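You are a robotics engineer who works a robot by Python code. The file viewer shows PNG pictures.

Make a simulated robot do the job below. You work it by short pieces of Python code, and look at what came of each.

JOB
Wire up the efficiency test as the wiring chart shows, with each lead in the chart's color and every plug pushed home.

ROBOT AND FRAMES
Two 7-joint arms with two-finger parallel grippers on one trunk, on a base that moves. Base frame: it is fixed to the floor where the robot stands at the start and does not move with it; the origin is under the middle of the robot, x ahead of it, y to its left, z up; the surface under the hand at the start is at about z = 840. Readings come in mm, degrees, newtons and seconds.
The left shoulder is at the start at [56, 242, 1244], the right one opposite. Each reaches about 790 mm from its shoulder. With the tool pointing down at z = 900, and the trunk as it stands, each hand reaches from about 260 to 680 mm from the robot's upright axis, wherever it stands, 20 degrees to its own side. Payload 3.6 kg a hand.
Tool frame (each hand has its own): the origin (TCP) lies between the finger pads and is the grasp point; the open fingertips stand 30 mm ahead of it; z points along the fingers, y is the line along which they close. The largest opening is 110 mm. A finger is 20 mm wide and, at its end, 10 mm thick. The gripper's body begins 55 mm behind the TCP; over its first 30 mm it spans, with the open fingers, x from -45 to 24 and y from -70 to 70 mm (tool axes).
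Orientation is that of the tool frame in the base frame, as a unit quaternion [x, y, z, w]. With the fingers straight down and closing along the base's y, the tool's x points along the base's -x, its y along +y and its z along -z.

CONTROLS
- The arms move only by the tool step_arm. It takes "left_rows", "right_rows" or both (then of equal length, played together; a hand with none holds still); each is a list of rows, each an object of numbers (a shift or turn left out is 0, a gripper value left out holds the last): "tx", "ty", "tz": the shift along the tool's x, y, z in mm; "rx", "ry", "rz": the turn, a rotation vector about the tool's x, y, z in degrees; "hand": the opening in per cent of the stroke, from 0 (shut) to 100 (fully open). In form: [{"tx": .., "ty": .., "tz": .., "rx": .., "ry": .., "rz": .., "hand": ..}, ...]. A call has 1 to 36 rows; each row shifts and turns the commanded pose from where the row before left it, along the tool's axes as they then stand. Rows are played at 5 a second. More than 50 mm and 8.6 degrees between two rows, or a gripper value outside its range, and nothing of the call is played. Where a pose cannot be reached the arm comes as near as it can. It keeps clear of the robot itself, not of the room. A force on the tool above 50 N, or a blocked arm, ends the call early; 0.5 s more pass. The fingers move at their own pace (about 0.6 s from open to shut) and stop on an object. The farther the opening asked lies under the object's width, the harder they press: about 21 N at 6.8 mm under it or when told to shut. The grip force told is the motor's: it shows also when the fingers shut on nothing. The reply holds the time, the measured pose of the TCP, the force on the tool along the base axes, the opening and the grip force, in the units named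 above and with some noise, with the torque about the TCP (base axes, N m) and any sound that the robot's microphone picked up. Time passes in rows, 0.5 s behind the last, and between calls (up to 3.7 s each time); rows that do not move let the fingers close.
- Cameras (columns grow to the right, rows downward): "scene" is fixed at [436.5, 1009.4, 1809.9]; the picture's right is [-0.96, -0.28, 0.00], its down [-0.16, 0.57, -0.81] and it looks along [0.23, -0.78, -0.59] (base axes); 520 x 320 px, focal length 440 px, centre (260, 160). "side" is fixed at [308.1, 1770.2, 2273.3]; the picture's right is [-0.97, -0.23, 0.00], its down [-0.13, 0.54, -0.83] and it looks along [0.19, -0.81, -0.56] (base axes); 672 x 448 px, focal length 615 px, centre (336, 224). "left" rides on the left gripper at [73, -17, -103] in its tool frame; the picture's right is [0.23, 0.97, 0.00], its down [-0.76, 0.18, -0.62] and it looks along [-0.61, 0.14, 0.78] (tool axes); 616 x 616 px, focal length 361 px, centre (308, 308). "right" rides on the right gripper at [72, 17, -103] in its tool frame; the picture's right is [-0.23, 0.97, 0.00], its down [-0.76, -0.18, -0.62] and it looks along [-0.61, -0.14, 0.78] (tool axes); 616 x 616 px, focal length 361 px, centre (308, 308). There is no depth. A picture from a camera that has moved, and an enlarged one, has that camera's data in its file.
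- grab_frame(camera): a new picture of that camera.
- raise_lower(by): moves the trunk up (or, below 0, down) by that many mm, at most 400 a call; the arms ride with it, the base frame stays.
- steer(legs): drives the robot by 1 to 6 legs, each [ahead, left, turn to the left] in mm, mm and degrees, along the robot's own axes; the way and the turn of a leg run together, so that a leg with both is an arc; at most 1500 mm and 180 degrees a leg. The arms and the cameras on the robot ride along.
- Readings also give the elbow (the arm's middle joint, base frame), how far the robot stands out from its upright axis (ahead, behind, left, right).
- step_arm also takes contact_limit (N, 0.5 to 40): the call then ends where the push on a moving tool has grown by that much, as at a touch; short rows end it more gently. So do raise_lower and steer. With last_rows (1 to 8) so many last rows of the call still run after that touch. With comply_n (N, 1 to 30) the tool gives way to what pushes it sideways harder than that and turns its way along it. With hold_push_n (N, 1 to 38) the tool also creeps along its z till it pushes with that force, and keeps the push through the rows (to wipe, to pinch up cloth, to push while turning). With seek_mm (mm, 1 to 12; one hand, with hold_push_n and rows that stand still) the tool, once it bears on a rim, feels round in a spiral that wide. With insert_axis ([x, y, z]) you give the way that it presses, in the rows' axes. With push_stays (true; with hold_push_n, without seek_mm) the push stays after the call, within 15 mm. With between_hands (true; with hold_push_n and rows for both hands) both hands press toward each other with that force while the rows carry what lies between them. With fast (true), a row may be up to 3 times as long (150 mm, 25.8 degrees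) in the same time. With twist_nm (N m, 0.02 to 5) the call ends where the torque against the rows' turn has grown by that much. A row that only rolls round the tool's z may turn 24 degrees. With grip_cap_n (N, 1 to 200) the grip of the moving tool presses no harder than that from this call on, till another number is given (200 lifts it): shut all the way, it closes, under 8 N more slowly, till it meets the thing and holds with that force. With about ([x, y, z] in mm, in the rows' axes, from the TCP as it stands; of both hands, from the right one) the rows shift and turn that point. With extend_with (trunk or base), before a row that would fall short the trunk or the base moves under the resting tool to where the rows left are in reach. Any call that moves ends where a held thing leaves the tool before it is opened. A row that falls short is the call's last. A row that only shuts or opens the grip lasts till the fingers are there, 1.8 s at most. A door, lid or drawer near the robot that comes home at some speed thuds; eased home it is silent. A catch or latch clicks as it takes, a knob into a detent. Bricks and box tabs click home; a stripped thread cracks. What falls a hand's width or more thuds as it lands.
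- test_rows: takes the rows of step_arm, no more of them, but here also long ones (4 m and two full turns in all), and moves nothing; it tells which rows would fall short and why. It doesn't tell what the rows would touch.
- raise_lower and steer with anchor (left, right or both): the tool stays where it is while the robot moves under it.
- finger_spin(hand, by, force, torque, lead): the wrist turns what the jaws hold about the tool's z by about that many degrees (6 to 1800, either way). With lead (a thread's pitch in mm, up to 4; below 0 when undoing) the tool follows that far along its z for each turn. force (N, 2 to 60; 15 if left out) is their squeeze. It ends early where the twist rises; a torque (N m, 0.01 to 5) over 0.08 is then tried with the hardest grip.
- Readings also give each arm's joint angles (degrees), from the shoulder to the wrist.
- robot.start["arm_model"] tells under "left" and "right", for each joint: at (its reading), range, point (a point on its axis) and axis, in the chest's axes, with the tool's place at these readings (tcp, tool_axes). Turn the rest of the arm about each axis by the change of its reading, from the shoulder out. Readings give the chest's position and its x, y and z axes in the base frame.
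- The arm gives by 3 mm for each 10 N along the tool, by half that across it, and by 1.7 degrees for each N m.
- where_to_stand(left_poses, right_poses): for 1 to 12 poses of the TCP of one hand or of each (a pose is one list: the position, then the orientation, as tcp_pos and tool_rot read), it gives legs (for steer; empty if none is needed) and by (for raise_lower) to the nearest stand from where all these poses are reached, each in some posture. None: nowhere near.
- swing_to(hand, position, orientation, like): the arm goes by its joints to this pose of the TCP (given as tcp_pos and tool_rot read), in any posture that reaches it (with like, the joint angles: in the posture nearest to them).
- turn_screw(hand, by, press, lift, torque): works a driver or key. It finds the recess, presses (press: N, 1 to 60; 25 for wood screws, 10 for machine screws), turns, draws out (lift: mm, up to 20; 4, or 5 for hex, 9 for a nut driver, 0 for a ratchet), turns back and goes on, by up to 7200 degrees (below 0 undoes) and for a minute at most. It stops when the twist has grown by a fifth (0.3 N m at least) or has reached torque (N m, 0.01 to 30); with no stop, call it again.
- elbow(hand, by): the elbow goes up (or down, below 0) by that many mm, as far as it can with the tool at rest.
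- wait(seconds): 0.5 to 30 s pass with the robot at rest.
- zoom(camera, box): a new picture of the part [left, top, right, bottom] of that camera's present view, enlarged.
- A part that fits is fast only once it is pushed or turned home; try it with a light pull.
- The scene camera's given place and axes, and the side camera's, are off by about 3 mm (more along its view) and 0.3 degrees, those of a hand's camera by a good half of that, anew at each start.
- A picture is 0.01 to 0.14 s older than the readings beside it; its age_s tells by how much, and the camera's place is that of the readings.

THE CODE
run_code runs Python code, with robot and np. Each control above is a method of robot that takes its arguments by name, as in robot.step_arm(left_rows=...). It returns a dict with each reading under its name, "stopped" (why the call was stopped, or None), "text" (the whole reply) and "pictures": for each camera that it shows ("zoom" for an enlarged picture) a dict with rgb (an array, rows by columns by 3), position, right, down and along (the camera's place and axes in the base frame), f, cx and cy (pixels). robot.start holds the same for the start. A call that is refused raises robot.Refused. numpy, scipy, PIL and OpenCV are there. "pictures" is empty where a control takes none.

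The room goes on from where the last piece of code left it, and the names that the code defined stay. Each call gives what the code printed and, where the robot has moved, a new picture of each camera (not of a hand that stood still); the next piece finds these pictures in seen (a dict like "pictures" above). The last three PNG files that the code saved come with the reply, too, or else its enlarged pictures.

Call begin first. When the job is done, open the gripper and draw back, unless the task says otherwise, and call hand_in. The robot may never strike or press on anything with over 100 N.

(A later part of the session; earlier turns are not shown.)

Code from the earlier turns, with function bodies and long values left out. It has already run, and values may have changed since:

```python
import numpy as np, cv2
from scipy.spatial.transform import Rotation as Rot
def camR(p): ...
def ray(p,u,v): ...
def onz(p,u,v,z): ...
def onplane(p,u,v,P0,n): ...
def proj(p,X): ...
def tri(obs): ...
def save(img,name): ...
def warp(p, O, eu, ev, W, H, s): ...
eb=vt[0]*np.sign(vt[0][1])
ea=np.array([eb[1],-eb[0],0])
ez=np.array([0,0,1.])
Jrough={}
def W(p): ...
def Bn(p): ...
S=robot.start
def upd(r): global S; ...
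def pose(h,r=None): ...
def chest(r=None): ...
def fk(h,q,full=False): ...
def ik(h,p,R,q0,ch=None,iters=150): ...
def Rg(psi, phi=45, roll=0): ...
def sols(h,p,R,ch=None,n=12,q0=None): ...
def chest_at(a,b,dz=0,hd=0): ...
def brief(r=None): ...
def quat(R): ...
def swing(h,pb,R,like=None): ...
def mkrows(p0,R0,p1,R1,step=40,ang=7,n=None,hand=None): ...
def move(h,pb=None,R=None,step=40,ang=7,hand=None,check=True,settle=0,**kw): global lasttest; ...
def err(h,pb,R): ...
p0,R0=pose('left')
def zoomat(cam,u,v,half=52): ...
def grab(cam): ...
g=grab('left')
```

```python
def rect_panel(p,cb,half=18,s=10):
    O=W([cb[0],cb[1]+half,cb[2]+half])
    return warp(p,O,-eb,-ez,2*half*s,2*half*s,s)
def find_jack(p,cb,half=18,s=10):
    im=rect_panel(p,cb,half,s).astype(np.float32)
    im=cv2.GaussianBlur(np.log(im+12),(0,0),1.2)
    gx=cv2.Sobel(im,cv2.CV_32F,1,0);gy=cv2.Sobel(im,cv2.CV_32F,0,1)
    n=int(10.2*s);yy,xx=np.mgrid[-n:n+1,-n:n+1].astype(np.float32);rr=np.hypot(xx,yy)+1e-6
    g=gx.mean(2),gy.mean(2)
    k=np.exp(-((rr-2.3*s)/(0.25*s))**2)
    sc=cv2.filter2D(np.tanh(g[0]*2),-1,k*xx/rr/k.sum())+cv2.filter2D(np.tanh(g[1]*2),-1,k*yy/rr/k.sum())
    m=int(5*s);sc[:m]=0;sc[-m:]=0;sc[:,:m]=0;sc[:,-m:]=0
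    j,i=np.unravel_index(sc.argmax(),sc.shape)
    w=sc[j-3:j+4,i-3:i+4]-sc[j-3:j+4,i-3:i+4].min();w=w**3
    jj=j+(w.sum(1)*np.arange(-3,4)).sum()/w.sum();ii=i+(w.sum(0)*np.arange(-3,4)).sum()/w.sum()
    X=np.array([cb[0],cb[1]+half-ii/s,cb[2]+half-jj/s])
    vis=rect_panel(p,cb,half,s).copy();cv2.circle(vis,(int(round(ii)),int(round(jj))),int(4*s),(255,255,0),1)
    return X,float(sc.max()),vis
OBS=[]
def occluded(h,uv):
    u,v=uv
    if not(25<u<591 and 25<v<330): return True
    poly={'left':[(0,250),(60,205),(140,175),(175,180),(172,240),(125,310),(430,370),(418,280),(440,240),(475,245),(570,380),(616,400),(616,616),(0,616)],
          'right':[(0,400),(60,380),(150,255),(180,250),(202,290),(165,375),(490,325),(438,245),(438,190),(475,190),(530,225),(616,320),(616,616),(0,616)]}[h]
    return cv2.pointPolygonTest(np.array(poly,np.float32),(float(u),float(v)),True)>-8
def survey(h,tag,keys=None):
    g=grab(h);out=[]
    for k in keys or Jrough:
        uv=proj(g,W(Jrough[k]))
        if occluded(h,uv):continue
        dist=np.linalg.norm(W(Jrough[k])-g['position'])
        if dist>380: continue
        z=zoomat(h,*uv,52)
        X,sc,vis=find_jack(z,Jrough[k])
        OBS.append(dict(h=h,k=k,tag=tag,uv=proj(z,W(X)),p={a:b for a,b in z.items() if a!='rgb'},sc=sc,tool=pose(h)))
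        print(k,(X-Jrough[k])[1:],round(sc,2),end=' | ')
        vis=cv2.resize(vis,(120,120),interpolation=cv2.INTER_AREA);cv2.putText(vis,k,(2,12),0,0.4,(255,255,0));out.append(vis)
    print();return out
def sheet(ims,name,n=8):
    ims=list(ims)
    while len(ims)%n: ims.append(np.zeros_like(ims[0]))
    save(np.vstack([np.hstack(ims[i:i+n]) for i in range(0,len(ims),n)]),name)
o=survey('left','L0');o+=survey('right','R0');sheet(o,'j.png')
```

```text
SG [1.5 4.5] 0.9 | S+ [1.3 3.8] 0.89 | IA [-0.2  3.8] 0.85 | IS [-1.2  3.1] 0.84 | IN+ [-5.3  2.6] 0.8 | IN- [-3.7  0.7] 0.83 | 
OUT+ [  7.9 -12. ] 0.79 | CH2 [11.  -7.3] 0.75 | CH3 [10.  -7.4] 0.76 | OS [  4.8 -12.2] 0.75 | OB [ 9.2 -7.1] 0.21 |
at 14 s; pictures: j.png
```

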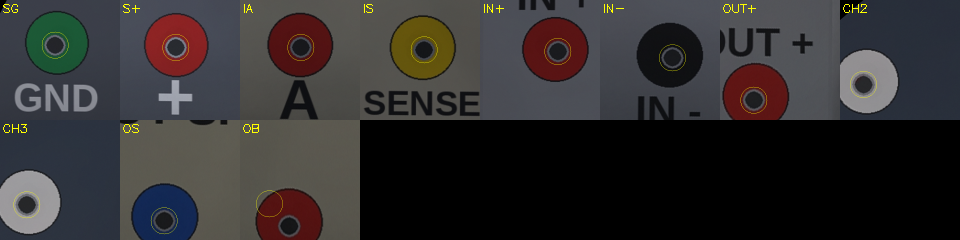

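```python
OBS=[o for o in OBS if o['sc']>0.5]
for k in Jrough: Jrough[k]=Jrough[k]+np.array([3.5,0,0])
_fj=find_jack
def find_jack(p,cb,half=22,s=10): return _fj(p,cb,half,s)
o=[]
for i,(pb,psi,phi) in enumerate([([730,330,945],0,20),([760,330,960],-25,40),([750,140,950],20,25),([740,40,1010],0,20),([760,60,960],-20,35),([740,-20,950],-10,20)]):
    move('left',pb,Rg(psi,phi),settle=1);print(i,Bn(S['left_elbow']));o+=survey('left','L%d'%(i+1))
move('left',[680,300,1080],Rg(0,45))
sheet(o,'j.png',10)
```

```text
0 [ 340.   510.8 1094.1]
SG [ 3.2 -0.8] 0.76 | S- [ 0.5 -0.9] 0.75 | S+ [-0.6 -1. ] 0.73 | IS [-6.6 -0.5] 0.66 | IB [-9.2 -0.7] 0.67 | 
1 [ 383.   505.3 1183.6]
S- [-1.5 -5. ] 0.58 | S+ [-3.9 -5.3] 0.56 | IA [-9.4 -5.3] 0.6 | IS [-12.1  -4.9] 0.53 | IB [-15.8  -5.7] 0.63 | 
2 [ 474.6  346.9 1050.2]
SG [12.7 -1.7] 0.71 | S- [10.1 -1.9] 0.72 | S+ [ 9.  -2.1] 0.72 | IA [ 5.4 -2. ] 0.71 | IS [ 3.4 -1.8] 0.69 | IB [ 0.9 -2. ] 0.68 | 
3 [ 496.6  320.6 1086.2]
IB [ 4.9 -3.1] 0.73 | IN+ [ 1.4 -3.3] 0.7 | IN- [ 2.8 -6.1] 0.8 | CG [-0.5 -5. ] 0.73 | CT [-2.8 -4.6] 0.7 | CH1 [ 0.7 -0.1] 0.68 | CH2 [-2.  -0.1] 0.64 | CH3 [-4.2  0.1] 0.61 | 
4 [ 489.8  371.4 1124.1]
IS [ 6.2 -1.8] 0.83 | IN+ [-0.2 -2.1] 0.65 | IN- [ 1.1 -5.1] 0.73 | CG [-2.8 -4.1] 0.6 | CT [-5.9 -3.8] 0.59 | OUT+ [-11.2  -4.1] 0.54 | OUT- [-11.5  -6.4] 0.66 | CH1 [-1.3  1.6] 0.64 | CH2 [-4.6  1.5] 0.59 | OA [-14.7  -5.7] 0.64 | 
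5 [ 490.1  289.4 1056.4]
IB [6.3 0.2] 0.78 | CG [ 1.5 -1.6] 0.73 | CT [-0.7 -1.3] 0.7 | OUT+ [-5.1 -1.6] 0.63 | OUT- [-5.5 -3.6] 0.66 | CH1 [2.6 3.1] 0.95 | CH2 [0.2 3.2] 0.68 | CH3 [-2.   3.5] 0.64 | OA [-7.7 -2.8] 0.64 | OS [  5.5 -15.9] 0.66 | OB [-13.7  -2.6] 0.59 |
at 25 s; pictures: scene, left, side, j.png
```

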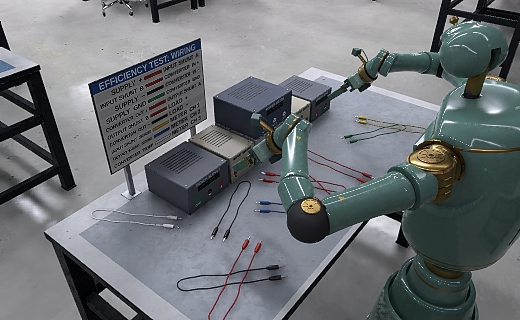

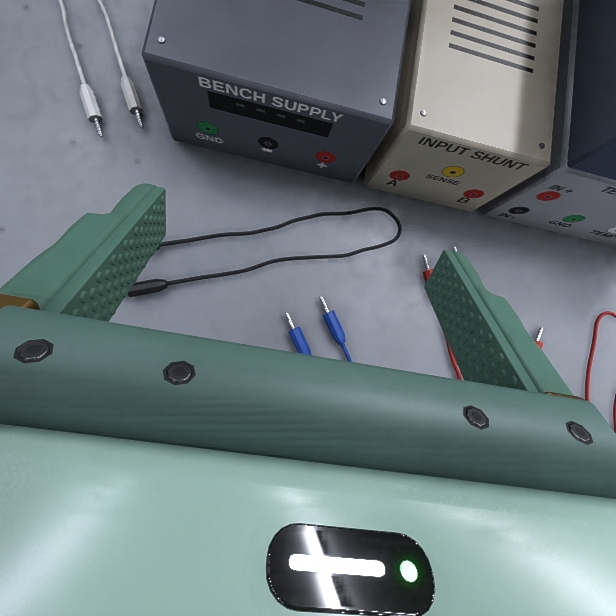

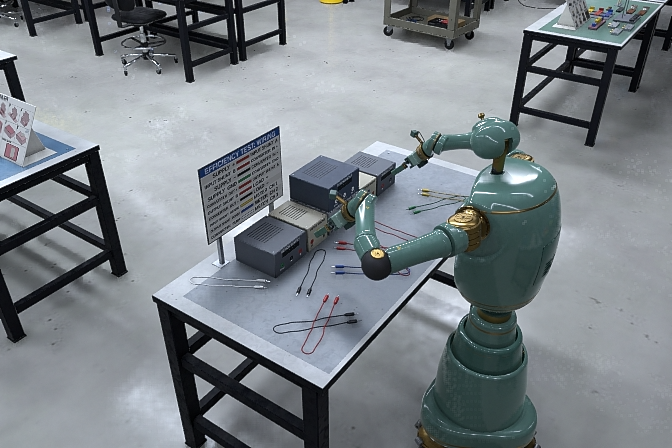

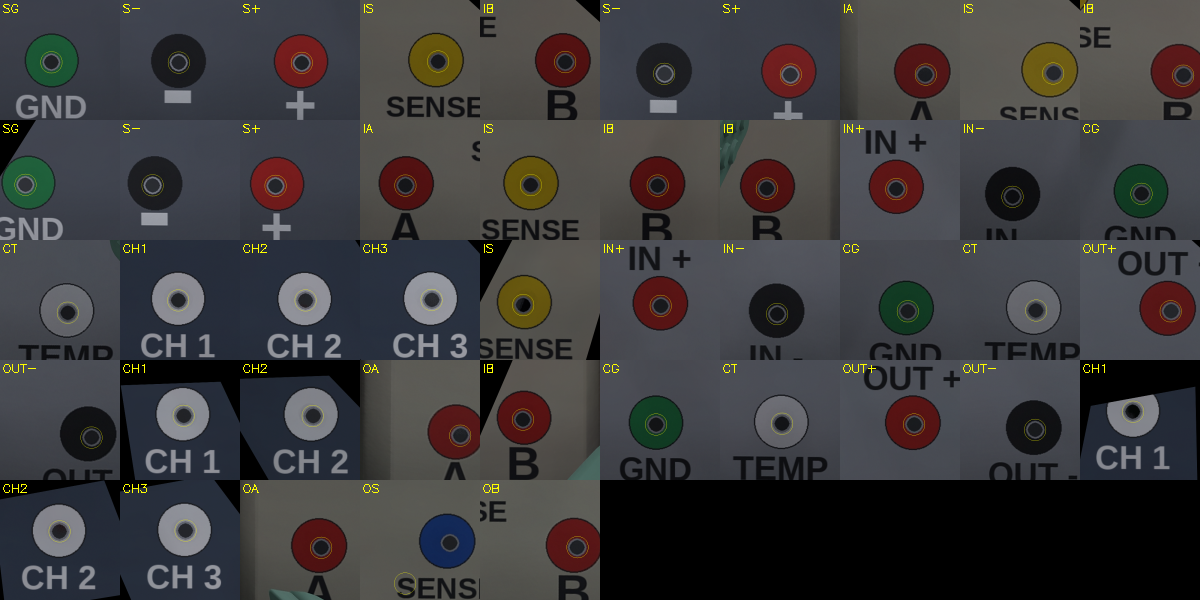

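```python
for k in Jrough: Jrough[k]=Jrough[k]+np.array([-8.5,0,1])
o=[]
for i,(pb,psi,phi) in enumerate([([730,-340,945],0,20),([760,-340,960],25,40),([740,-230,950],0,25),([750,-150,950],-20,25),([740,-50,1010],0,20),([760,-60,960],20,35),([740,20,950],10,20)]):
    move('right',pb,Rg(psi,phi),settle=1);print(i,Bn(S['right_elbow']));o+=survey('right','R%d'%(i+1))
move('right',[680,-300,1080],Rg(0,45))
from scipy.optimize import least_squares
def corr(p,x):
    q=dict(p);R=camR(p);dR=Rot.from_rotvec(np.radians(x[3:])).as_matrix()
    q['position']=np.array(p['position'])+x[:3]@R
    R2=dR@R;q['right'],q['down'],q['along']=R2
    return q
keys=list(Jrough)
def res(x,OB):
    X=x[12:].reshape(-1,3);out=[]
    for o_ in OB:
        p=corr(o_['p'],x[0:6] if o_['h']=='left' else x[6:12]);Xk=W(X[keys.index(o_['k'])])
        d=np.linalg.norm(Xk-p['position'])
        out+=list((proj(p,Xk)-o_['uv'])/p['f']*d/0.25)
    out+=list(x[0:3]/2)+list(x[3:6]/0.2)+list(x[6:9]/2)+list(x[9:12]/0.2)
    return np.array(out)
x0=np.r_[np.zeros(12),np.concatenate([Jrough[k] for k in keys])]
OB=[o_ for o_ in OBS if o_['sc']>0.45]
for it in range(2):
    s=least_squares(res,x0,args=(OB,),loss='soft_l1');x0=s.x
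    e=np.hypot(*s.fun[:-12].reshape(-1,2).T)*0.25
    print([(OB[i]['k'],OB[i]['tag'],round(e[i],1)) for i in np.where(e>1)[0]],np.median(e),len(e))
    OB=[o_ for o_,ee in zip(OB,e) if ee<1.5]
with np.printoptions(precision=2): print(x0[:6],x0[6:12])
CC={'left':x0[:6],'right':x0[6:12]}
JK={k:x0[12:].reshape(-1,3)[i] for i,k in enumerate(keys)}
for k in JK: print(k,JK[k],sum(o_['k']==k for o_ in OB))
```

```text
0 [ 331.9 -514.  1092.7]
OUT- [ 4.2 -2.4] 0.92 | OA [ 5.2 -2. ] 0.91 | OS [ 4.4 -1.4] 0.88 | OB [ 4.1 -1.9] 0.9 | L+ [ 4.1 -2.7] 0.87 | L- [ 2.2 -2.7] 0.85 | 
1 [ 373.2 -512.1 1168.8]
OUT+ [ 2.1 -0.4] 0.88 | OUT- [ 1.9 -0.5] 0.98 | OA [ 4.  -0.5] 0.95 | OS [ 3.8 -0.5] 0.88 | OB [ 4. -1.] 0.94 | L+ [ 4.8 -2.3] 0.87 | 
2 [ 407.  -465.8 1080.3]
CT [3.2 0. ] 0.96 | OUT+ [ 2.1 -1.5] 0.95 | OA [ 3.3 -1.2] 0.93 | OS [ 2.8 -0.8] 0.92 | OB [ 2.9 -0.9] 0.92 | L+ [ 3.8 -1.5] 0.92 | 
3 [ 458.8 -351.  1021.2]
OUT+ [ 1.7 -2.3] 0.88 | OUT- [ 1.3 -2.8] 0.91 | CH3 [ 3.6 -0.2] 0.89 | OA [ 2.  -2.3] 0.89 | OS [ 1.  -1.6] 0.88 | OB [ 0.5 -2. ] 0.87 | L+ [ 0.2 -2.6] 0.85 | 
4 [ 482.3 -328.1 1054.4]
IS [ 2.1 -0.1] 0.88 | IN- [ 2.8 -1.5] 1.03 | CG [ 2.4 -0.8] 0.95 | CT [ 3.1 -0.4] 0.95 | OUT+ [ 1.7 -2. ] 0.92 | OUT- [ 1.5 -2.1] 0.99 | CH1 [ 1.6 -0.6] 0.93 | CH2 [ 2.2 -0.8] 0.92 | CH3 [ 3.3 -0.6] 0.91 | OS [ 2.1 -1.5] 0.9 | 
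5 [ 482.3 -372.4 1094.8]
IA [-1.8  1.9] 0.94 | IS [-0.9  0.6] 0.85 | IB [-0.7  1.9] 1.0 | IN+ [-0.8  0.3] 1.03 | IN- [ 0.8 -0.6] 1.02 | CG [0.9 0. ] 0.99 | CT [2.  0.4] 0.91 | CH1 [-0.2 -0.4] 0.94 | CH2 [ 0.9 -0.5] 0.98 | CH3 [ 2.4 -0.3] 0.94 | OA [ 2.2 -1.1] 0.88 | 
6 [ 478.9 -287.4 1035.4]
S+ [0.9 0.4] 0.94 | IA [1.6 0.5] 1.04 | IS [ 2.  -0.5] 0.93 | IB [1.7 0.5] 0.94 | IN+ [ 1.  -0.8] 1.0 | IN- [ 2.5 -2.1] 0.94 | CG [ 1.8 -1.4] 0.93 | OUT- [ 0.  -2.9] 0.9 | CH1 [ 1.3 -0.8] 0.95 | CH2 [ 1.6 -0.9] 1.11 | 
[('SG', 'L0', np.float64(3.0)), ('S+', 'L0', np.float64(1.7)), ('IS', 'L0', np.float64(1.4)), ('OUT+', 'R0', np.float64(2.0)), ('CH2', 'R0', np.float64(1.7)), ('CH3', 'R0', np.float64(1.5)), ('OS', 'R0', np.float64(1.7)), ('IB', 'L2', np.float64(1.5)), ('IS', 'L5', np.float64(1.8)), ('IN+', 'L5', np.float64(1.5)), ('IN-', 'L5', np.float64(1.3)), ('CH2', 'L5', np.float64(1.0)), ('OS', 'L6', np.float64(28.1)), ('L+', 'R1', np.float64(1.0)), ('L+', 'R3', np.float64(1.6)), ('OS', 'R4', np.float64(1.3)), ('IS', 'R6', np.float64(1.6)), ('IN+', 'R6', np.float64(1.4)), ('IN-', 'R6', np.float64(1.2)), ('IA', 'R7', np.float64(1.1))] 0.5178858762945275 111
[('IS', 'L0', np.float64(1.1)), ('CH3', 'R0', np.float64(2.2)), ('IS', 'L1', np.float64(1.2)), ('IN-', 'L5', np.float64(1.6)), ('OS', 'R4', np.float64(1.1)), ('IN+', 'R6', np.float64(1.5)), ('IN-', 'R6', np.float64(1.4))] 0.3843841409923511 100
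[-1.91  5.    7.05 -0.14 -0.04  0.09] [-0.83  0.78  2.07  0.02 -0.2   0.02]
SG [840.1 385.4 875.4] 2
S- [840.1 330.4 875.1] 3
S+ [840.  274.9 875.1] 4
IA [839.8 198.9 875.3] 5
IS [839.2 159.4 903.7] 6
IB [839.9 119.4 874.8] 6
IN+ [838.6  59.2 904.1] 4
IN- [838.9  59.4 866.1] 5
CG [840.2   2.6 874. ] 6
CT [839.3 -53.5 875.1] 6
OUT+ [ 838.8 -110.4  903.2] 6
OUT- [ 838.5 -110.4  865.3] 7
CH1 [840.5  34.8 977.1] 6
CH2 [839.7 -25.6 977.4] 6
CH3 [838.4 -85.4 978. ] 5
OA [ 838.4 -170.5  875.4] 7
OS [ 838.4 -210.2  903. ] 5
OB [ 837.5 -250.7  875.7] 5
L+ [ 836.8 -330.8  875.8] 3
L- [ 779.4 -387.3  929.8] 1
at 37 s; pictures: scene, right, side, 184_zoom.png, 185_zoom.png, 186_zoom.png
```

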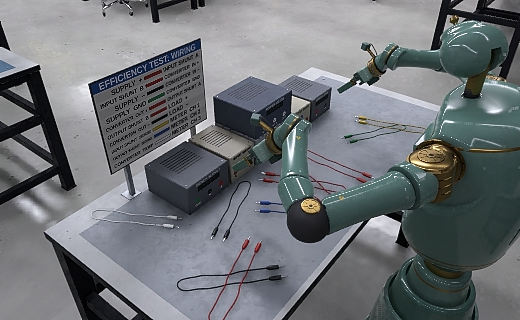

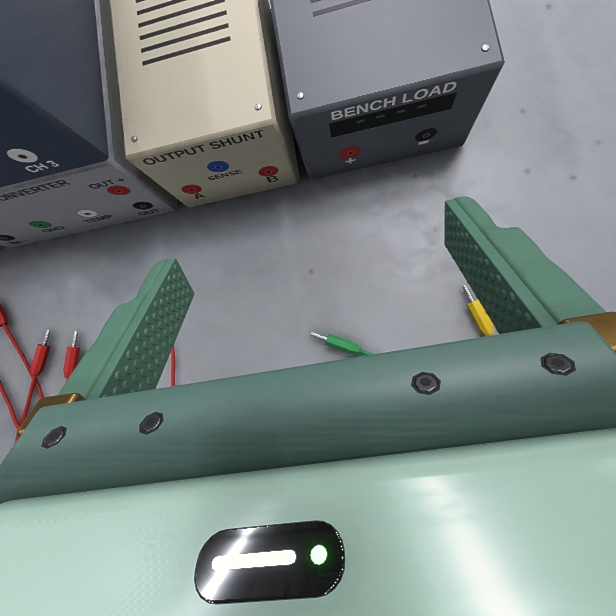

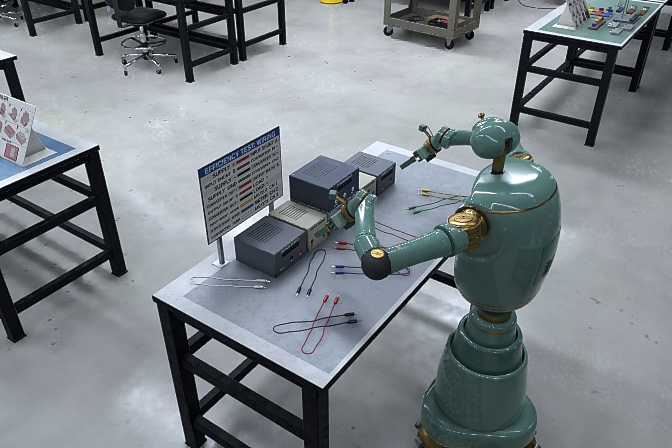

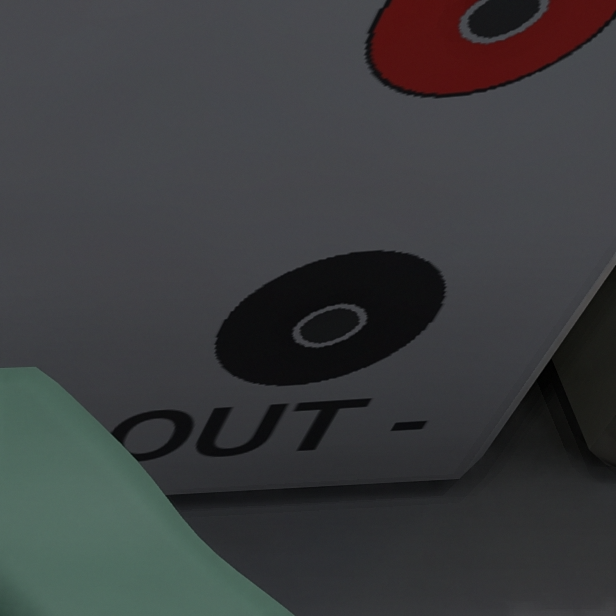

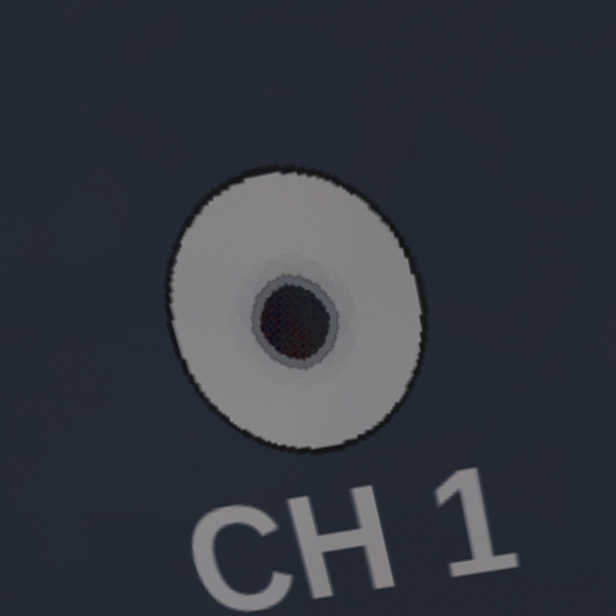

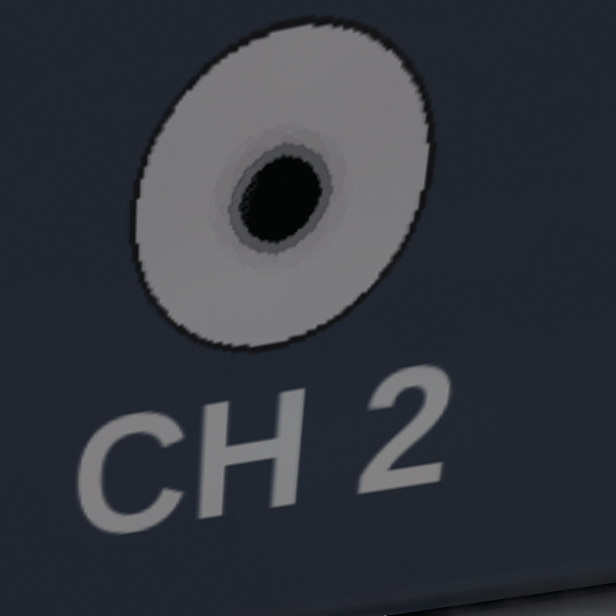

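```python
with np.printoptions(precision=3):
    for o_ in [o_ for o_ in OBS if o_['tag']=='L4'][:4]: print(o_['p']['position'],o_['p']['along'],o_['p']['f'],o_['p']['cx'],o_['p']['cy'],o_['tool'][0])
tags=sorted({o_['tag'] for o_ in OBS})
def res2(x,OB,useview,uselens):
    X=x[20:80].reshape(-1,3);V=x[80:].reshape(-1,6);out=[]
    for o_ in OB:
        i=0 if o_['h']=='left' else 1
        xx=x[6*i:6*i+6]+(V[tags.index(o_['tag'])] if useview else 0)
        p=corr(o_['p'],xx);Xk=W(X[keys.index(o_['k'])])
        cc=(Xk-p['position'])@camR(p).T;n=cc[:2]/cc[2];L=x[12+4*i:16+4*i]*uselens
        r2=n@n;n=n*(1+L[0]*.01+L[1]*.01*r2+L[2]*.01*r2*r2)
        m=(o_['uv']-[p['cx'],p['cy']])/p['f']
        out+=list((n-m)*cc[2]/0.15)
    out+=list(x[0:3]/2.5)+list(x[3:6]/0.2)+list(x[6:9]/2.5)+list(x[9:12]/0.2)+list(x[12:20]/5)
    out+=list(((X[:,0]-X[:,0].mean())/2))
    if useview: out+=list((V/np.array([.4,.4,.4,.1,.1,.1])).ravel())
    return np.array(out)
OB=[o_ for o_ in OBS if o_['sc']>0.45 and not(o_['k']=='OS' and o_['tag']=='L6')]
for uv_,ul in((0,1),(1,0),(1,1)):
    x0=np.r_[np.zeros(20),np.concatenate([Jrough[k] for k in keys]),np.zeros(6*len(tags)*uv_)]
    s=least_squares(res2,x0,args=(OB,uv_,ul),loss='soft_l1',max_nfev=30)
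    e=np.hypot(*s.fun[:2*len(OB)].reshape(-1,2).T)*0.15
    with np.printoptions(precision=2):
        print(uv_,ul,'cost',s.cost,np.median(e),e.max(),s.x[:6],s.x[6:12],s.x[12:20])
    globals()['fit%d%d'%(uv_,ul)]=s.x
```

```text
[ 644.4 -191.7 1112.2] [ 0.442 -0.321 -0.838] 2135.8 1042.5 627.8 [ 705.4 -233.3 1010.3]
[ 644.4 -191.7 1112.2] [ 0.442 -0.321 -0.838] 2135.8 574.5 681.2 [ 705.4 -233.3 1010.3]
[ 644.4 -191.7 1112.2] [ 0.442 -0.321 -0.838] 2135.8 592.3 509.4 [ 705.4 -233.3 1010.3]
[ 644.4 -191.7 1112.2] [ 0.442 -0.321 -0.838] 2135.8 183.6 467.9 [ 705.4 -233.3 1010.3]
0 1 cost 339.7578731391886 0.3740823561976525 2.1710980768669725 [-1.58  4.76  7.72 -0.23  0.02  0.11] [-1.89  0.85  3.05 -0.07 -0.36 -0.01] [-0.16 -1.2   0.93 -0.   -1.06  0.99 -0.78  0.  ]
1 0 cost 67.89296557775779 0.07095990146301101 0.7995942725239223 [1.42 1.08 3.48 0.53 0.19 0.31] [ 1.38 -0.77 -1.11 -0.   -0.11  0.08] [ 0. -0.  0.  0. -0. -0.  0. -0.]
1 1 cost 34.79010202916586 0.035855351800358856 0.13912677206112997 [0.8  2.34 4.31 0.12 0.08 0.15] [ 0.64 -0.71 -0.56 -0.04 -0.13  0.03] [ 0.2   0.12 -0.12 -0.   -0.06 -0.02  0.06 -0.  ]
at 37 s; pictures: none, as the robot has not moved
```

```python
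x=fit11;CC={'left':x[:6],'right':x[6:12]}
JK={k:x[20:80].reshape(-1,3)[i].copy() for i,k in enumerate(keys)}
for k in JK: print(k,JK[k],end='; ')
with np.printoptions(precision=2): print('\n',x[80:].reshape(-1,6).std(0))
def cp_(h,p): return corr(p,CC[h]) if h in CC else p
def grab(cam): return cp_(cam,robot.grab_frame(camera=cam)['pictures'][cam])
_zoomat=zoomat
def zoomat(cam,u,v,half=52): return cp_(cam,_zoomat(cam,u,v,half))
def visible_mask(h):
    poly={'left':[(0,250),(60,205),(140,175),(175,180),(172,240),(125,310),(430,370),(418,280),(440,240),(475,245),(570,380),(616,400),(616,616),(0,616)],
          'right':[(0,400),(60,380),(150,255),(180,250),(202,290),(165,375),(490,325),(438,245),(438,190),(475,190),(530,225),(616,320),(616,616),(0,616)]}[h]
    m=np.full((616,616,3),255,np.uint8);cv2.fillPoly(m,[np.array(poly,np.int32)],(0,0,0));return m
def topview(p,a0,a1,b0,b1,s,z=847,grid=50):
    im=warp(p,W([a1,b1,z]),-eb,-ea,int((b1-b0)*s),int((a1-a0)*s),s)
    return gridit(im,a0,a1,b0,b1,s,grid)
def gridit(im,a0,a1,b0,b1,s,grid):
    im=np.ascontiguousarray(im)
    if grid:
        for b in range(int(np.ceil(b0/grid)*grid),int(b1)+1,grid):
            cv2.putText(im,str(b),(int((b1-b)*s)+2,12),0,0.35,(255,255,0));cv2.line(im,(int((b1-b)*s),0),(int((b1-b)*s),8),(255,255,0))
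            for a in range(int(np.ceil(a0/grid)*grid),int(a1)+1,grid): cv2.drawMarker(im,(int((b1-b)*s),int((a1-a)*s)),(255,255,0),0,5)
        for a in range(int(np.ceil(a0/grid)*grid),int(a1)+1,grid): cv2.putText(im,str(a),(2,int((a1-a)*s)+4),0,0.35,(255,255,0))
    return im
move('left',[560,200,1130],Rg(0,55),settle=1);brief()
move('right',[560,-200,1130],Rg(0,55),settle=1);brief()
gl=grab('left');gr=grab('right')
```

```text
SG [840.7 383.3 878.8]; S- [840.7 328.4 878.4]; S+ [840.4 273.1 878.5]; IA [840.  198.  878.6]; IS [839.9 158.  906.5]; IB [839.7 118.1 878.4]; IN+ [839.7  58.2 906.1]; IN- [839.7  58.2 868. ]; CG [839.5   1.1 877.9]; CT [839.4 -55.  877.9]; OUT+ [ 839.2 -112.1  905.7]; OUT- [ 839.1 -112.1  867.7]; CH1 [839.8  33.1 980.6]; CH2 [839.5 -27.  980.5]; CH3 [839.4 -87.1 980.4]; OA [ 838.9 -172.1  877.6]; OS [ 838.6 -212.3  905.6]; OB [ 838.5 -252.4  877.5]; L+ [ 838.3 -332.6  877.2]; L- [ 839.4 -403.5  875.7]; 
 [0.34 0.47 0.57 0.06 0.06 0.05]
t 38.4 stopped: None | base [144.2   2.5] 0.2 chest [ 194.9    1.  1197.8]
  left [ 558.8  201.1 1128.1] F [-0.7 -0.4  0.5] gap 110.2 g 0.0 q [111, 55, -81, 141, 113, -115, -58]
  right [ 679.1 -296.4 1077.9] F [-0.2 -0.1 -0.3] gap 110.0 g 0.1 q [78, 66, -64, 124, 77, -90, -96]
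t 40.1 stopped: None | base [144.2   2.4] 0.2 chest [ 194.8    1.1 1197.8]
  left [ 558.7  201.3 1128. ] F [ 0.6  0.3 -0.8] gap 110.2 g 0.1 q [111, 55, -81, 141, 113, -115, -58]
  right [ 563.3 -204.4 1131.4] F [-0.7  0.9 -0.8] gap 110.0 g 0.2 q [102, 56, -71, 141, 116, -122, -57]
at 40 s; pictures: scene, right, left, side
```

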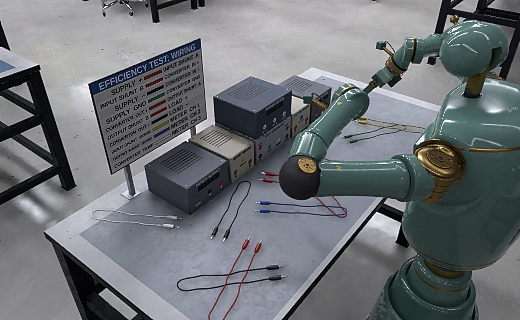

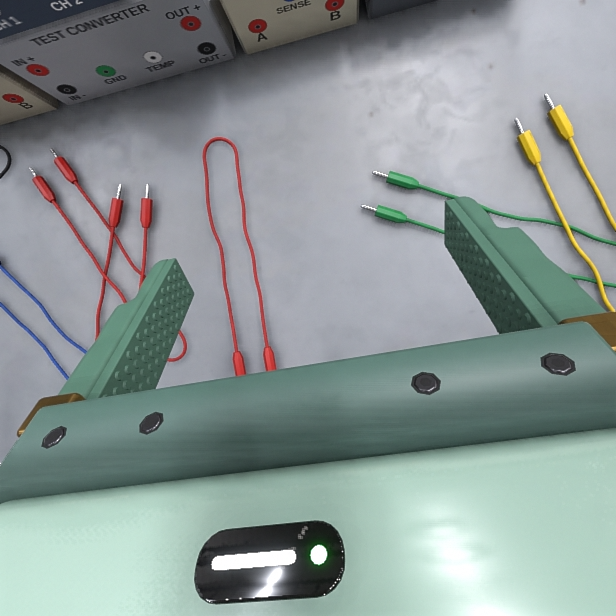

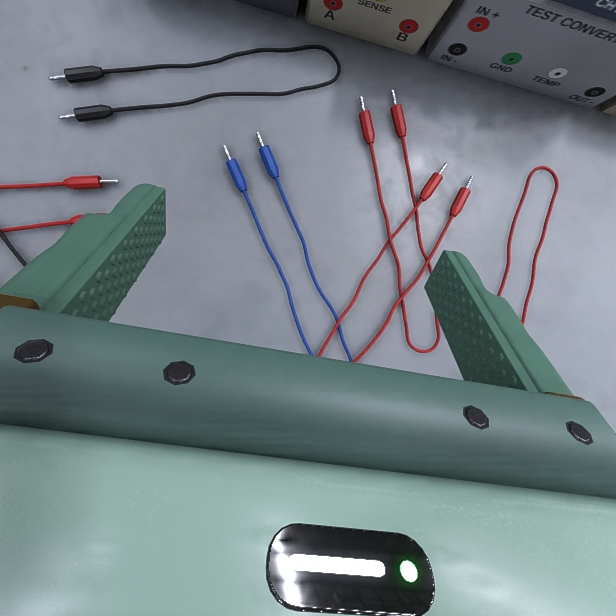

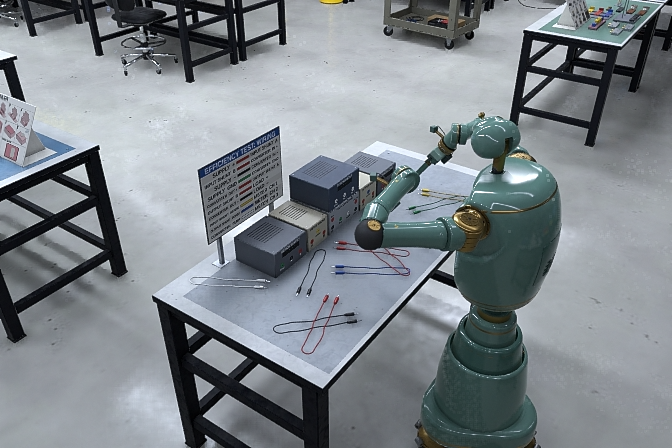

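```python
JK['L-']=np.array([838.1,-402.7,877.1])
z1=zoomat('left',380,280,100);save(z1['rgb'],'a.png')
zl=zoomat('left',415,150,75);zr=zoomat('right',90,190,75)
save(np.hstack([zl['rgb'],zr['rgb']]),'b.png')
zs=zoomat('scene',320,205,43);z2=zoomat('scene',235,275,60);save(np.vstack([zs['rgb'],z2['rgb']]),'c.png')
```

```text
at 40 s; pictures: a.png, b.png, c.png
```

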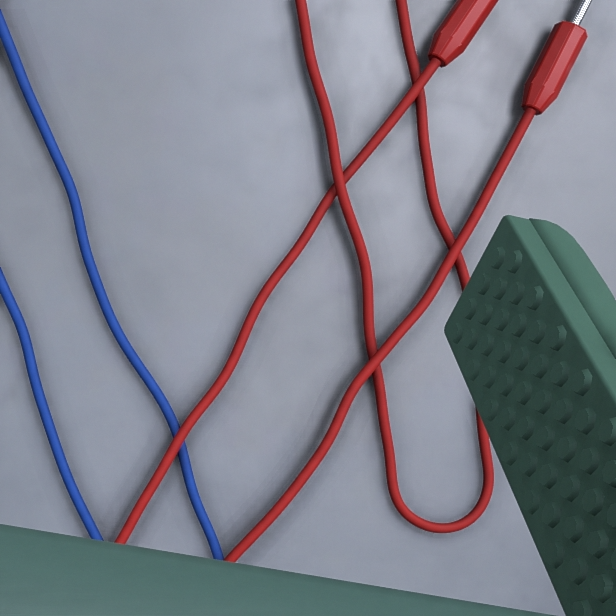

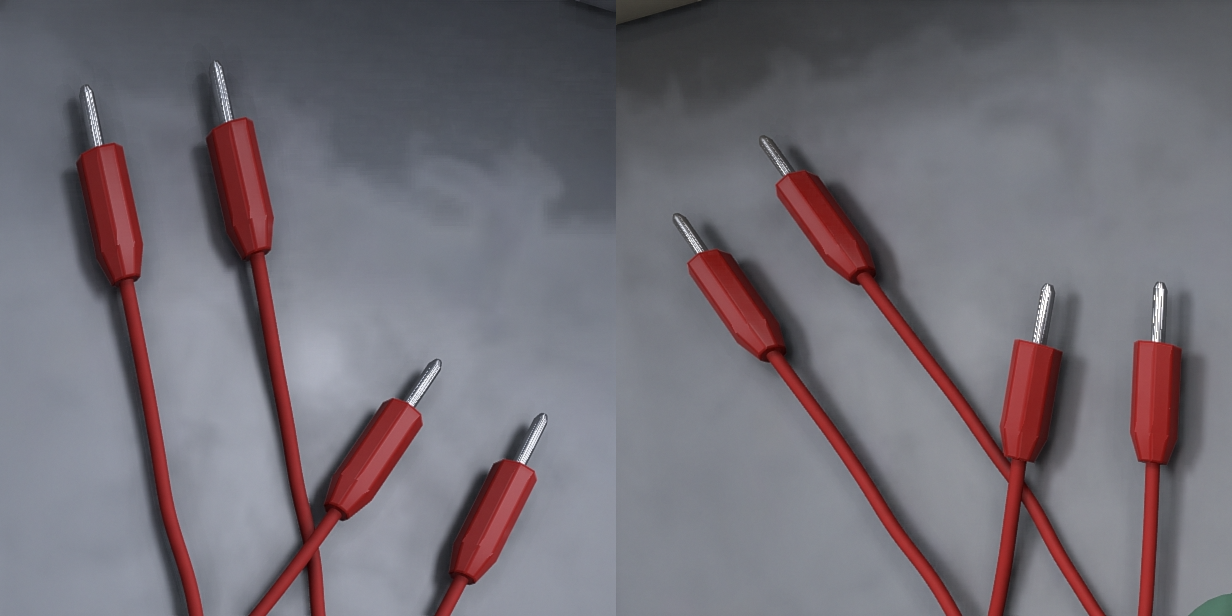

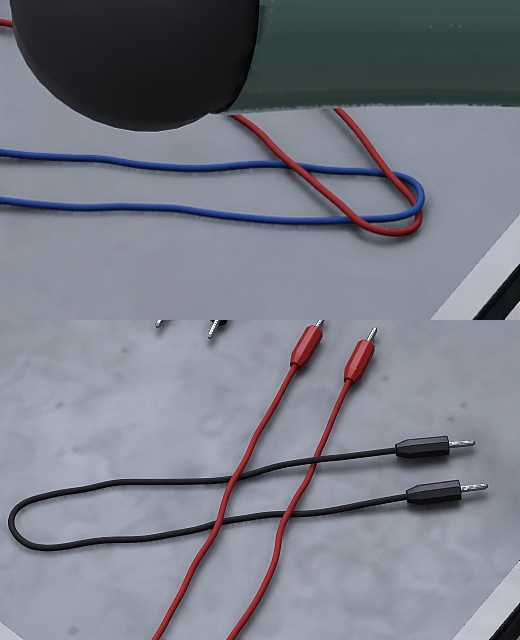

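```python
tip=tri([(zl,544,414),(zr,1160-616,283)]);fr=tri([(zl,522,469),(zr,1158-616,345)]);tl=tri([(zl,461,578),(zr,1152-616,462)])
for t in(tip,fr,tl):print(Bn(t[0]),t[1])
tip=tri([(zl,86,86),(zr,675-616,214)]);tl=tri([(zl,126,279),(zr,772-616,353)])
for t in(tip,tl):print(Bn(t[0]),t[1])
za=zoomat('left',445,190,52)
save(topview(za,700,770,-50,40,9,847,10),'a.png')
zb=zoomat('left',392,262,52);save(zb['rgb'],'b.png')
```

```text
[725.1  -1.9 846.7] [0.4, 0.4]
[707.8   1.9 848.1] [0.7, 0.7]
[675.3  12.1 846.4] [0.1, 0.1]
[779.3 146.3 847.3] [0.0, 0.0]
[732.6 125.1 846.8] [0.2, 0.2]
at 40 s; pictures: a.png, b.png
```

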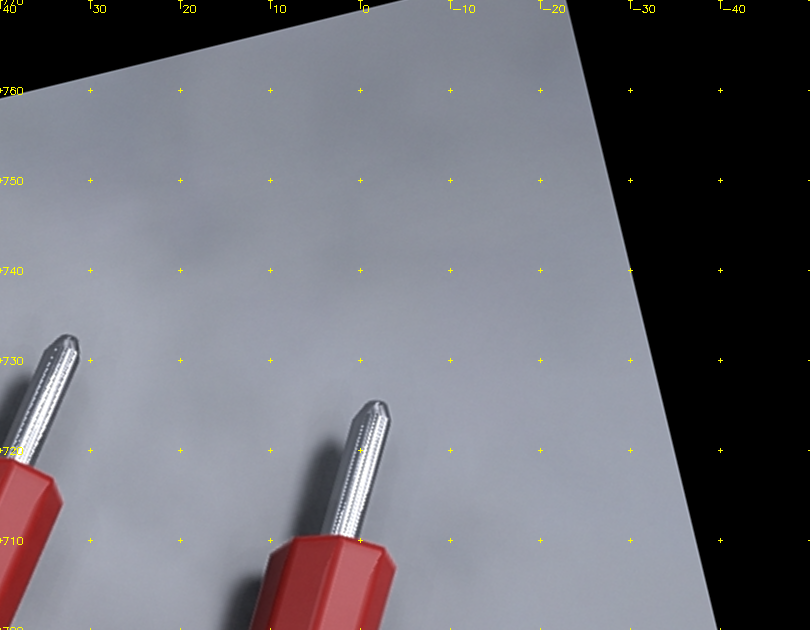

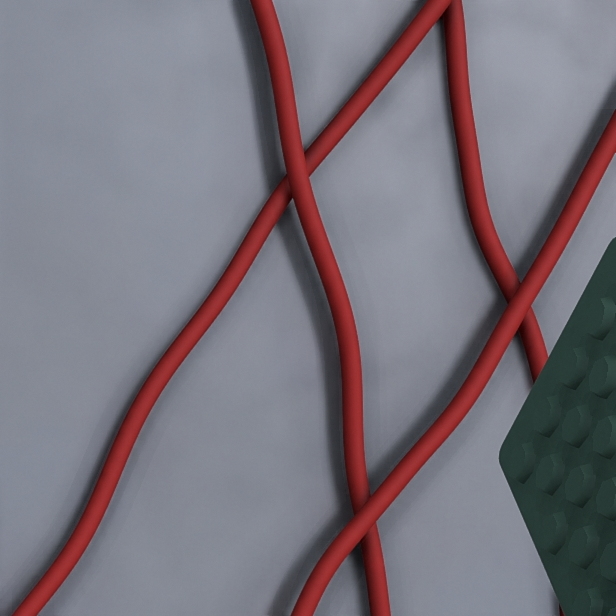

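```python
def go(h,pb,R,tol=0.5,n=3,**kw):
    r=move(h,pb,R,settle=1,**kw)
    for i in range(n):
        e,a=err(h,pb,R)
        if r['stopped'] or (np.linalg.norm(e)<tol and np.linalg.norm(a)<0.3):break
        r=move(h,pb,R,check=False,settle=1)
    return r
def shift(h,db,step=40,**kw):
    p,R=pose(h);return move(h,Bn(p)+np.array(db,float),R,step=step,check=False,**kw)
move('right',[640,-330,1080],Rg(0,45))
move('left',[640,310,900],Rg(0),hand=28,settle=1);print(err('left',[640,310,900],Rg(0)))
for i in range(3):
    move('left',[640,310,900],Rg(0),check=False,settle=1);print(err('left',[640,310,900],Rg(0)))
r=shift('left',[0,0,-20]);print(Bn(pose('left')[0]))
r=shift('left',[0,0,-20],step=1.0,contact_limit=2.5);print(r['text'][:600]);brief()
```

```text
(array([1.9, 2.1, 4.7]), array([-0. , -0.1,  0. ]))
(array([ 0.8,  0.6, -1.4]), array([-0.2, -0.1,  0.1]))
(array([-0.5,  0.3,  0.3]), array([-0.2, -0.1,  0.1]))
(array([ 0.2, -2.1, -1.2]), array([ 0.2,  0.2, -0. ]))
[640.9 307.5 878.8]
STOPPED stopped in row 15 (left hand): the force on the tool changed by as much as was asked; the commanded pose now lies on the row's line, as far along as the tool got
time_s: 49.2
left_tcp_pos: [707.9, 53.9, 867.7]
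left_tool_rot: [0.909, -0.172, 0.374, 0.069]
left_contact_force: [-1.2, 0.0, 1.6]
left_moment: [-0.01, -0.01, 0.02]
left_finger_gap: 30.8
left_gripper_force: 0.0
left_joint angles: [65.5, 66.2, -90.9, 118.8, 31.8, -62.5, -82.0]
left_elbow: [504.5, 359.9, 1114.9]
right_tcp_pos: [473.7, -536.8, 1078.4]
right_tool_rot: [0.908, -0.171, 0.376, 0.071]
right_contact_force: [0.6, -0.4, 0.5]
right_moment: [0.0, -0.02, -0.03]
right_finger_gap: 110.0
right_gripper_force: 0.2
right_joint angles: [74.6, 77.6, -60.6, 131.9, 78.6, -85.0, -98.5]
right_elbow: [90
t 49.2 stopped: stopped in row 15 (left hand): the force on the tool changed by as much as was asked; the commanded pose now lies on the row's line, as far along as the tool got | base [144.2   2.5] 0.2 chest [ 194.5    1.  1197.8]
  left [640.3 306.6 867.7] F [-1.1 -0.4  1.6] gap 30.8 g 0.0 q [66, 66, -91, 119, 32, -62, -82]
  right [ 636.  -328.8 1078.4] F [ 0.7 -0.2  0.5] gap 110.0 g 0.2 q [75, 78, -61, 132, 79, -85, -98]
at 49 s; pictures: scene, right, left, side
```

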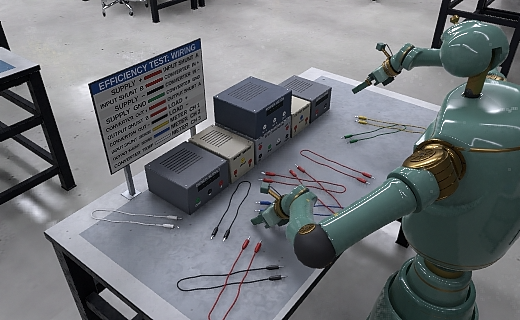

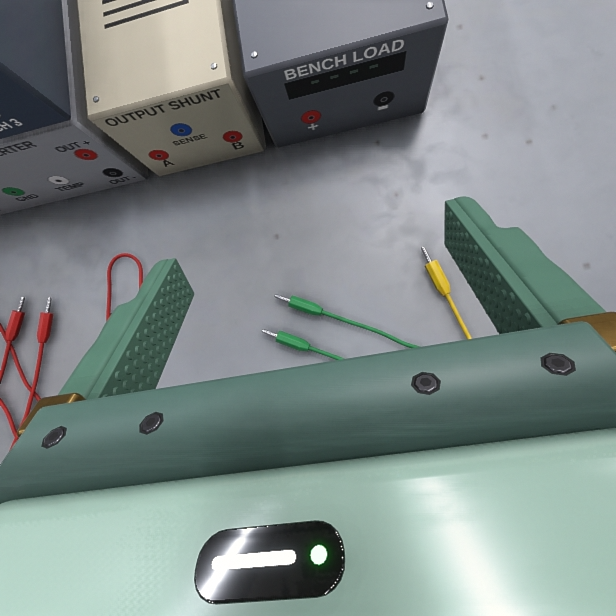

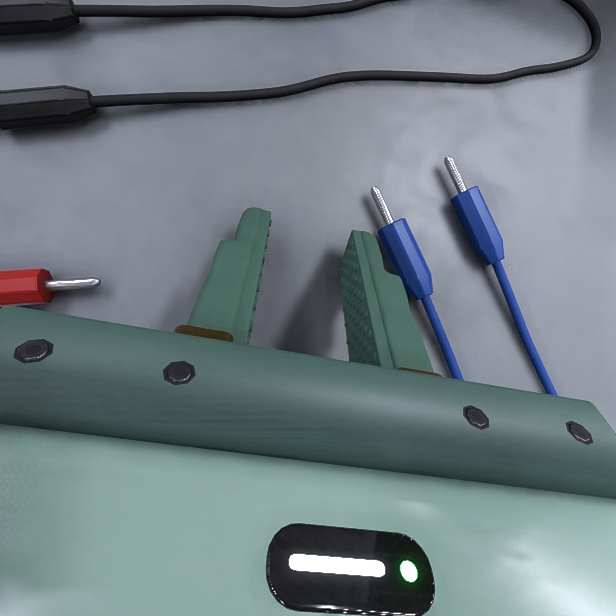

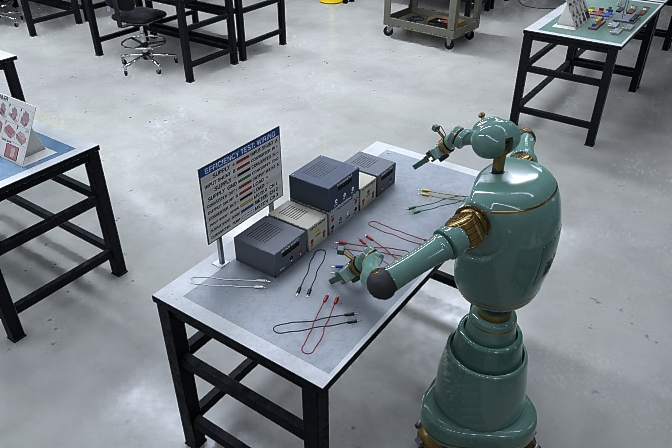

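```python
shift('left',[0,0,40],settle=1)
def st(h):
    p,R=pose(h);return np.r_[Bn(p),np.degrees(Bn(Rot.from_matrix(R@Rg(0).T).as_rotvec()))]
with np.printoptions(precision=2):
    print(st('left'))
    for i in range(4): upd(robot.wait(seconds=0.5));print('wait',st('left'),S['left_joint angles'])
    for i in range(4): upd(robot.step_arm(left_rows=[{'tx':0}]));print('zero',st('left'),S['left_joint angles'])
    for d in ([0,.5,0],[0,.5,0],[0,.5,0],[0,-.5,0],[0,-.5,0],[0,-.5,0],[0,0,.5],[0,0,.5],[0,0,-.5],[0,0,-.5],[5,0,0],[5,0,0],[5,0,0]):
        shift('left',d);print(d,st('left'),S['left_joint angles'])
```

```text
[640.03 309.86 909.2    0.16   0.19  -0.01]
wait [639.84 309.78 909.4    0.16   0.19  -0.01] [69.9, 69.4, -89.0, 123.7, 39.9, -66.1, -85.3]
wait [639.84 309.78 909.4    0.16   0.19  -0.01] [69.9, 69.4, -89.0, 123.7, 39.9, -66.1, -85.2]
wait [639.84 309.78 909.4    0.16   0.19  -0.01] [69.9, 69.4, -89.0, 123.7, 39.9, -66.1, -85.2]
wait [639.84 309.78 909.4    0.16   0.19  -0.01] [69.9, 69.4, -89.0, 123.7, 39.9, -66.1, -85.2]
zero [639.84 309.78 909.4    0.16   0.19  -0.01] [69.9, 69.4, -89.0, 123.7, 39.9, -66.1, -85.2]
zero [639.84 309.78 909.4    0.16   0.19  -0.01] [69.9, 69.4, -89.0, 123.7, 39.9, -66.1, -85.2]
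zero [639.84 309.78 909.4    0.16   0.19  -0.01] [69.9, 69.4, -89.0, 123.7, 39.9, -66.1, -85.2]
zero [639.84 309.78 909.4    0.16   0.19  -0.01] [69.9, 69.4, -89.0, 123.7, 39.9, -66.1, -85.2]
[0, 0.5, 0] [639.53 310.31 909.6    0.16   0.19  -0.01] [69.7, 69.2, -89.0, 123.6, 39.7, -66.1, -85.1]
[0, 0.5, 0] [639.44 310.27 909.5    0.16   0.19  -0.01] [69.7, 69.2, -89.0, 123.6, 39.7, -66.1, -85.1]
[0, 0.5, 0] [640.57 310.39 907.4    0.16   0.19  -0.01] [69.7, 69.1, -89.0, 123.3, 39.7, -65.9, -85.3]
[0, -0.5, 0] [640.51 310.26 907.6    0.16   0.19  -0.01] [69.7, 69.1, -89.0, 123.3, 39.7, -65.9, -85.3]
[0, -0.5, 0] [640.53 308.55 907.     0.16   0.19  -0.01] [69.7, 69.1, -89.0, 123.4, 39.6, -66.0, -85.1]
[0, -0.5, 0] [640.58 307.6  907.4    0.16   0.19  -0.01] [69.6, 68.7, -89.0, 123.2, 39.6, -66.3, -84.9]
[0, 0, 0.5] [640.52 307.47 907.4    0.16   0.19  -0.01] [69.6, 68.7, -89.0, 123.2, 39.6, -66.3, -84.9]
[0, 0, 0.5] [640.99 307.66 908.     0.16   0.19  -0.01] [69.7, 68.8, -88.9, 123.3, 39.8, -66.3, -85.1]
[0, 0, -0.5] [641.07 308.55 906.7    0.16   0.19  -0.01] [69.7, 68.8, -88.9, 123.2, 39.7, -66.2, -85.1]
[0, 0, -0.5] [641.07 308.55 906.7    0.16   0.19  -0.01] [69.7, 68.8, -88.9, 123.2, 39.7, -66.2, -85.1]
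[5, 0, 0] [645.03 307.19 908.     0.14   0.3   -0.01] [70.0, 68.3, -88.8, 122.4, 40.2, -65.9, -85.6]
[5, 0, 0] [649.32 308.32 908.8    0.16   0.19  -0.01] [70.2, 67.8, -88.7, 121.4, 40.6, -65.5, -86.3]
[5, 0, 0] [654.13 308.9  908.2    0.2    0.2   -0.11] [70.4, 67.4, -88.6, 120.5, 40.9, -65.1, -86.9]
at 59 s; pictures: scene, left, side
```

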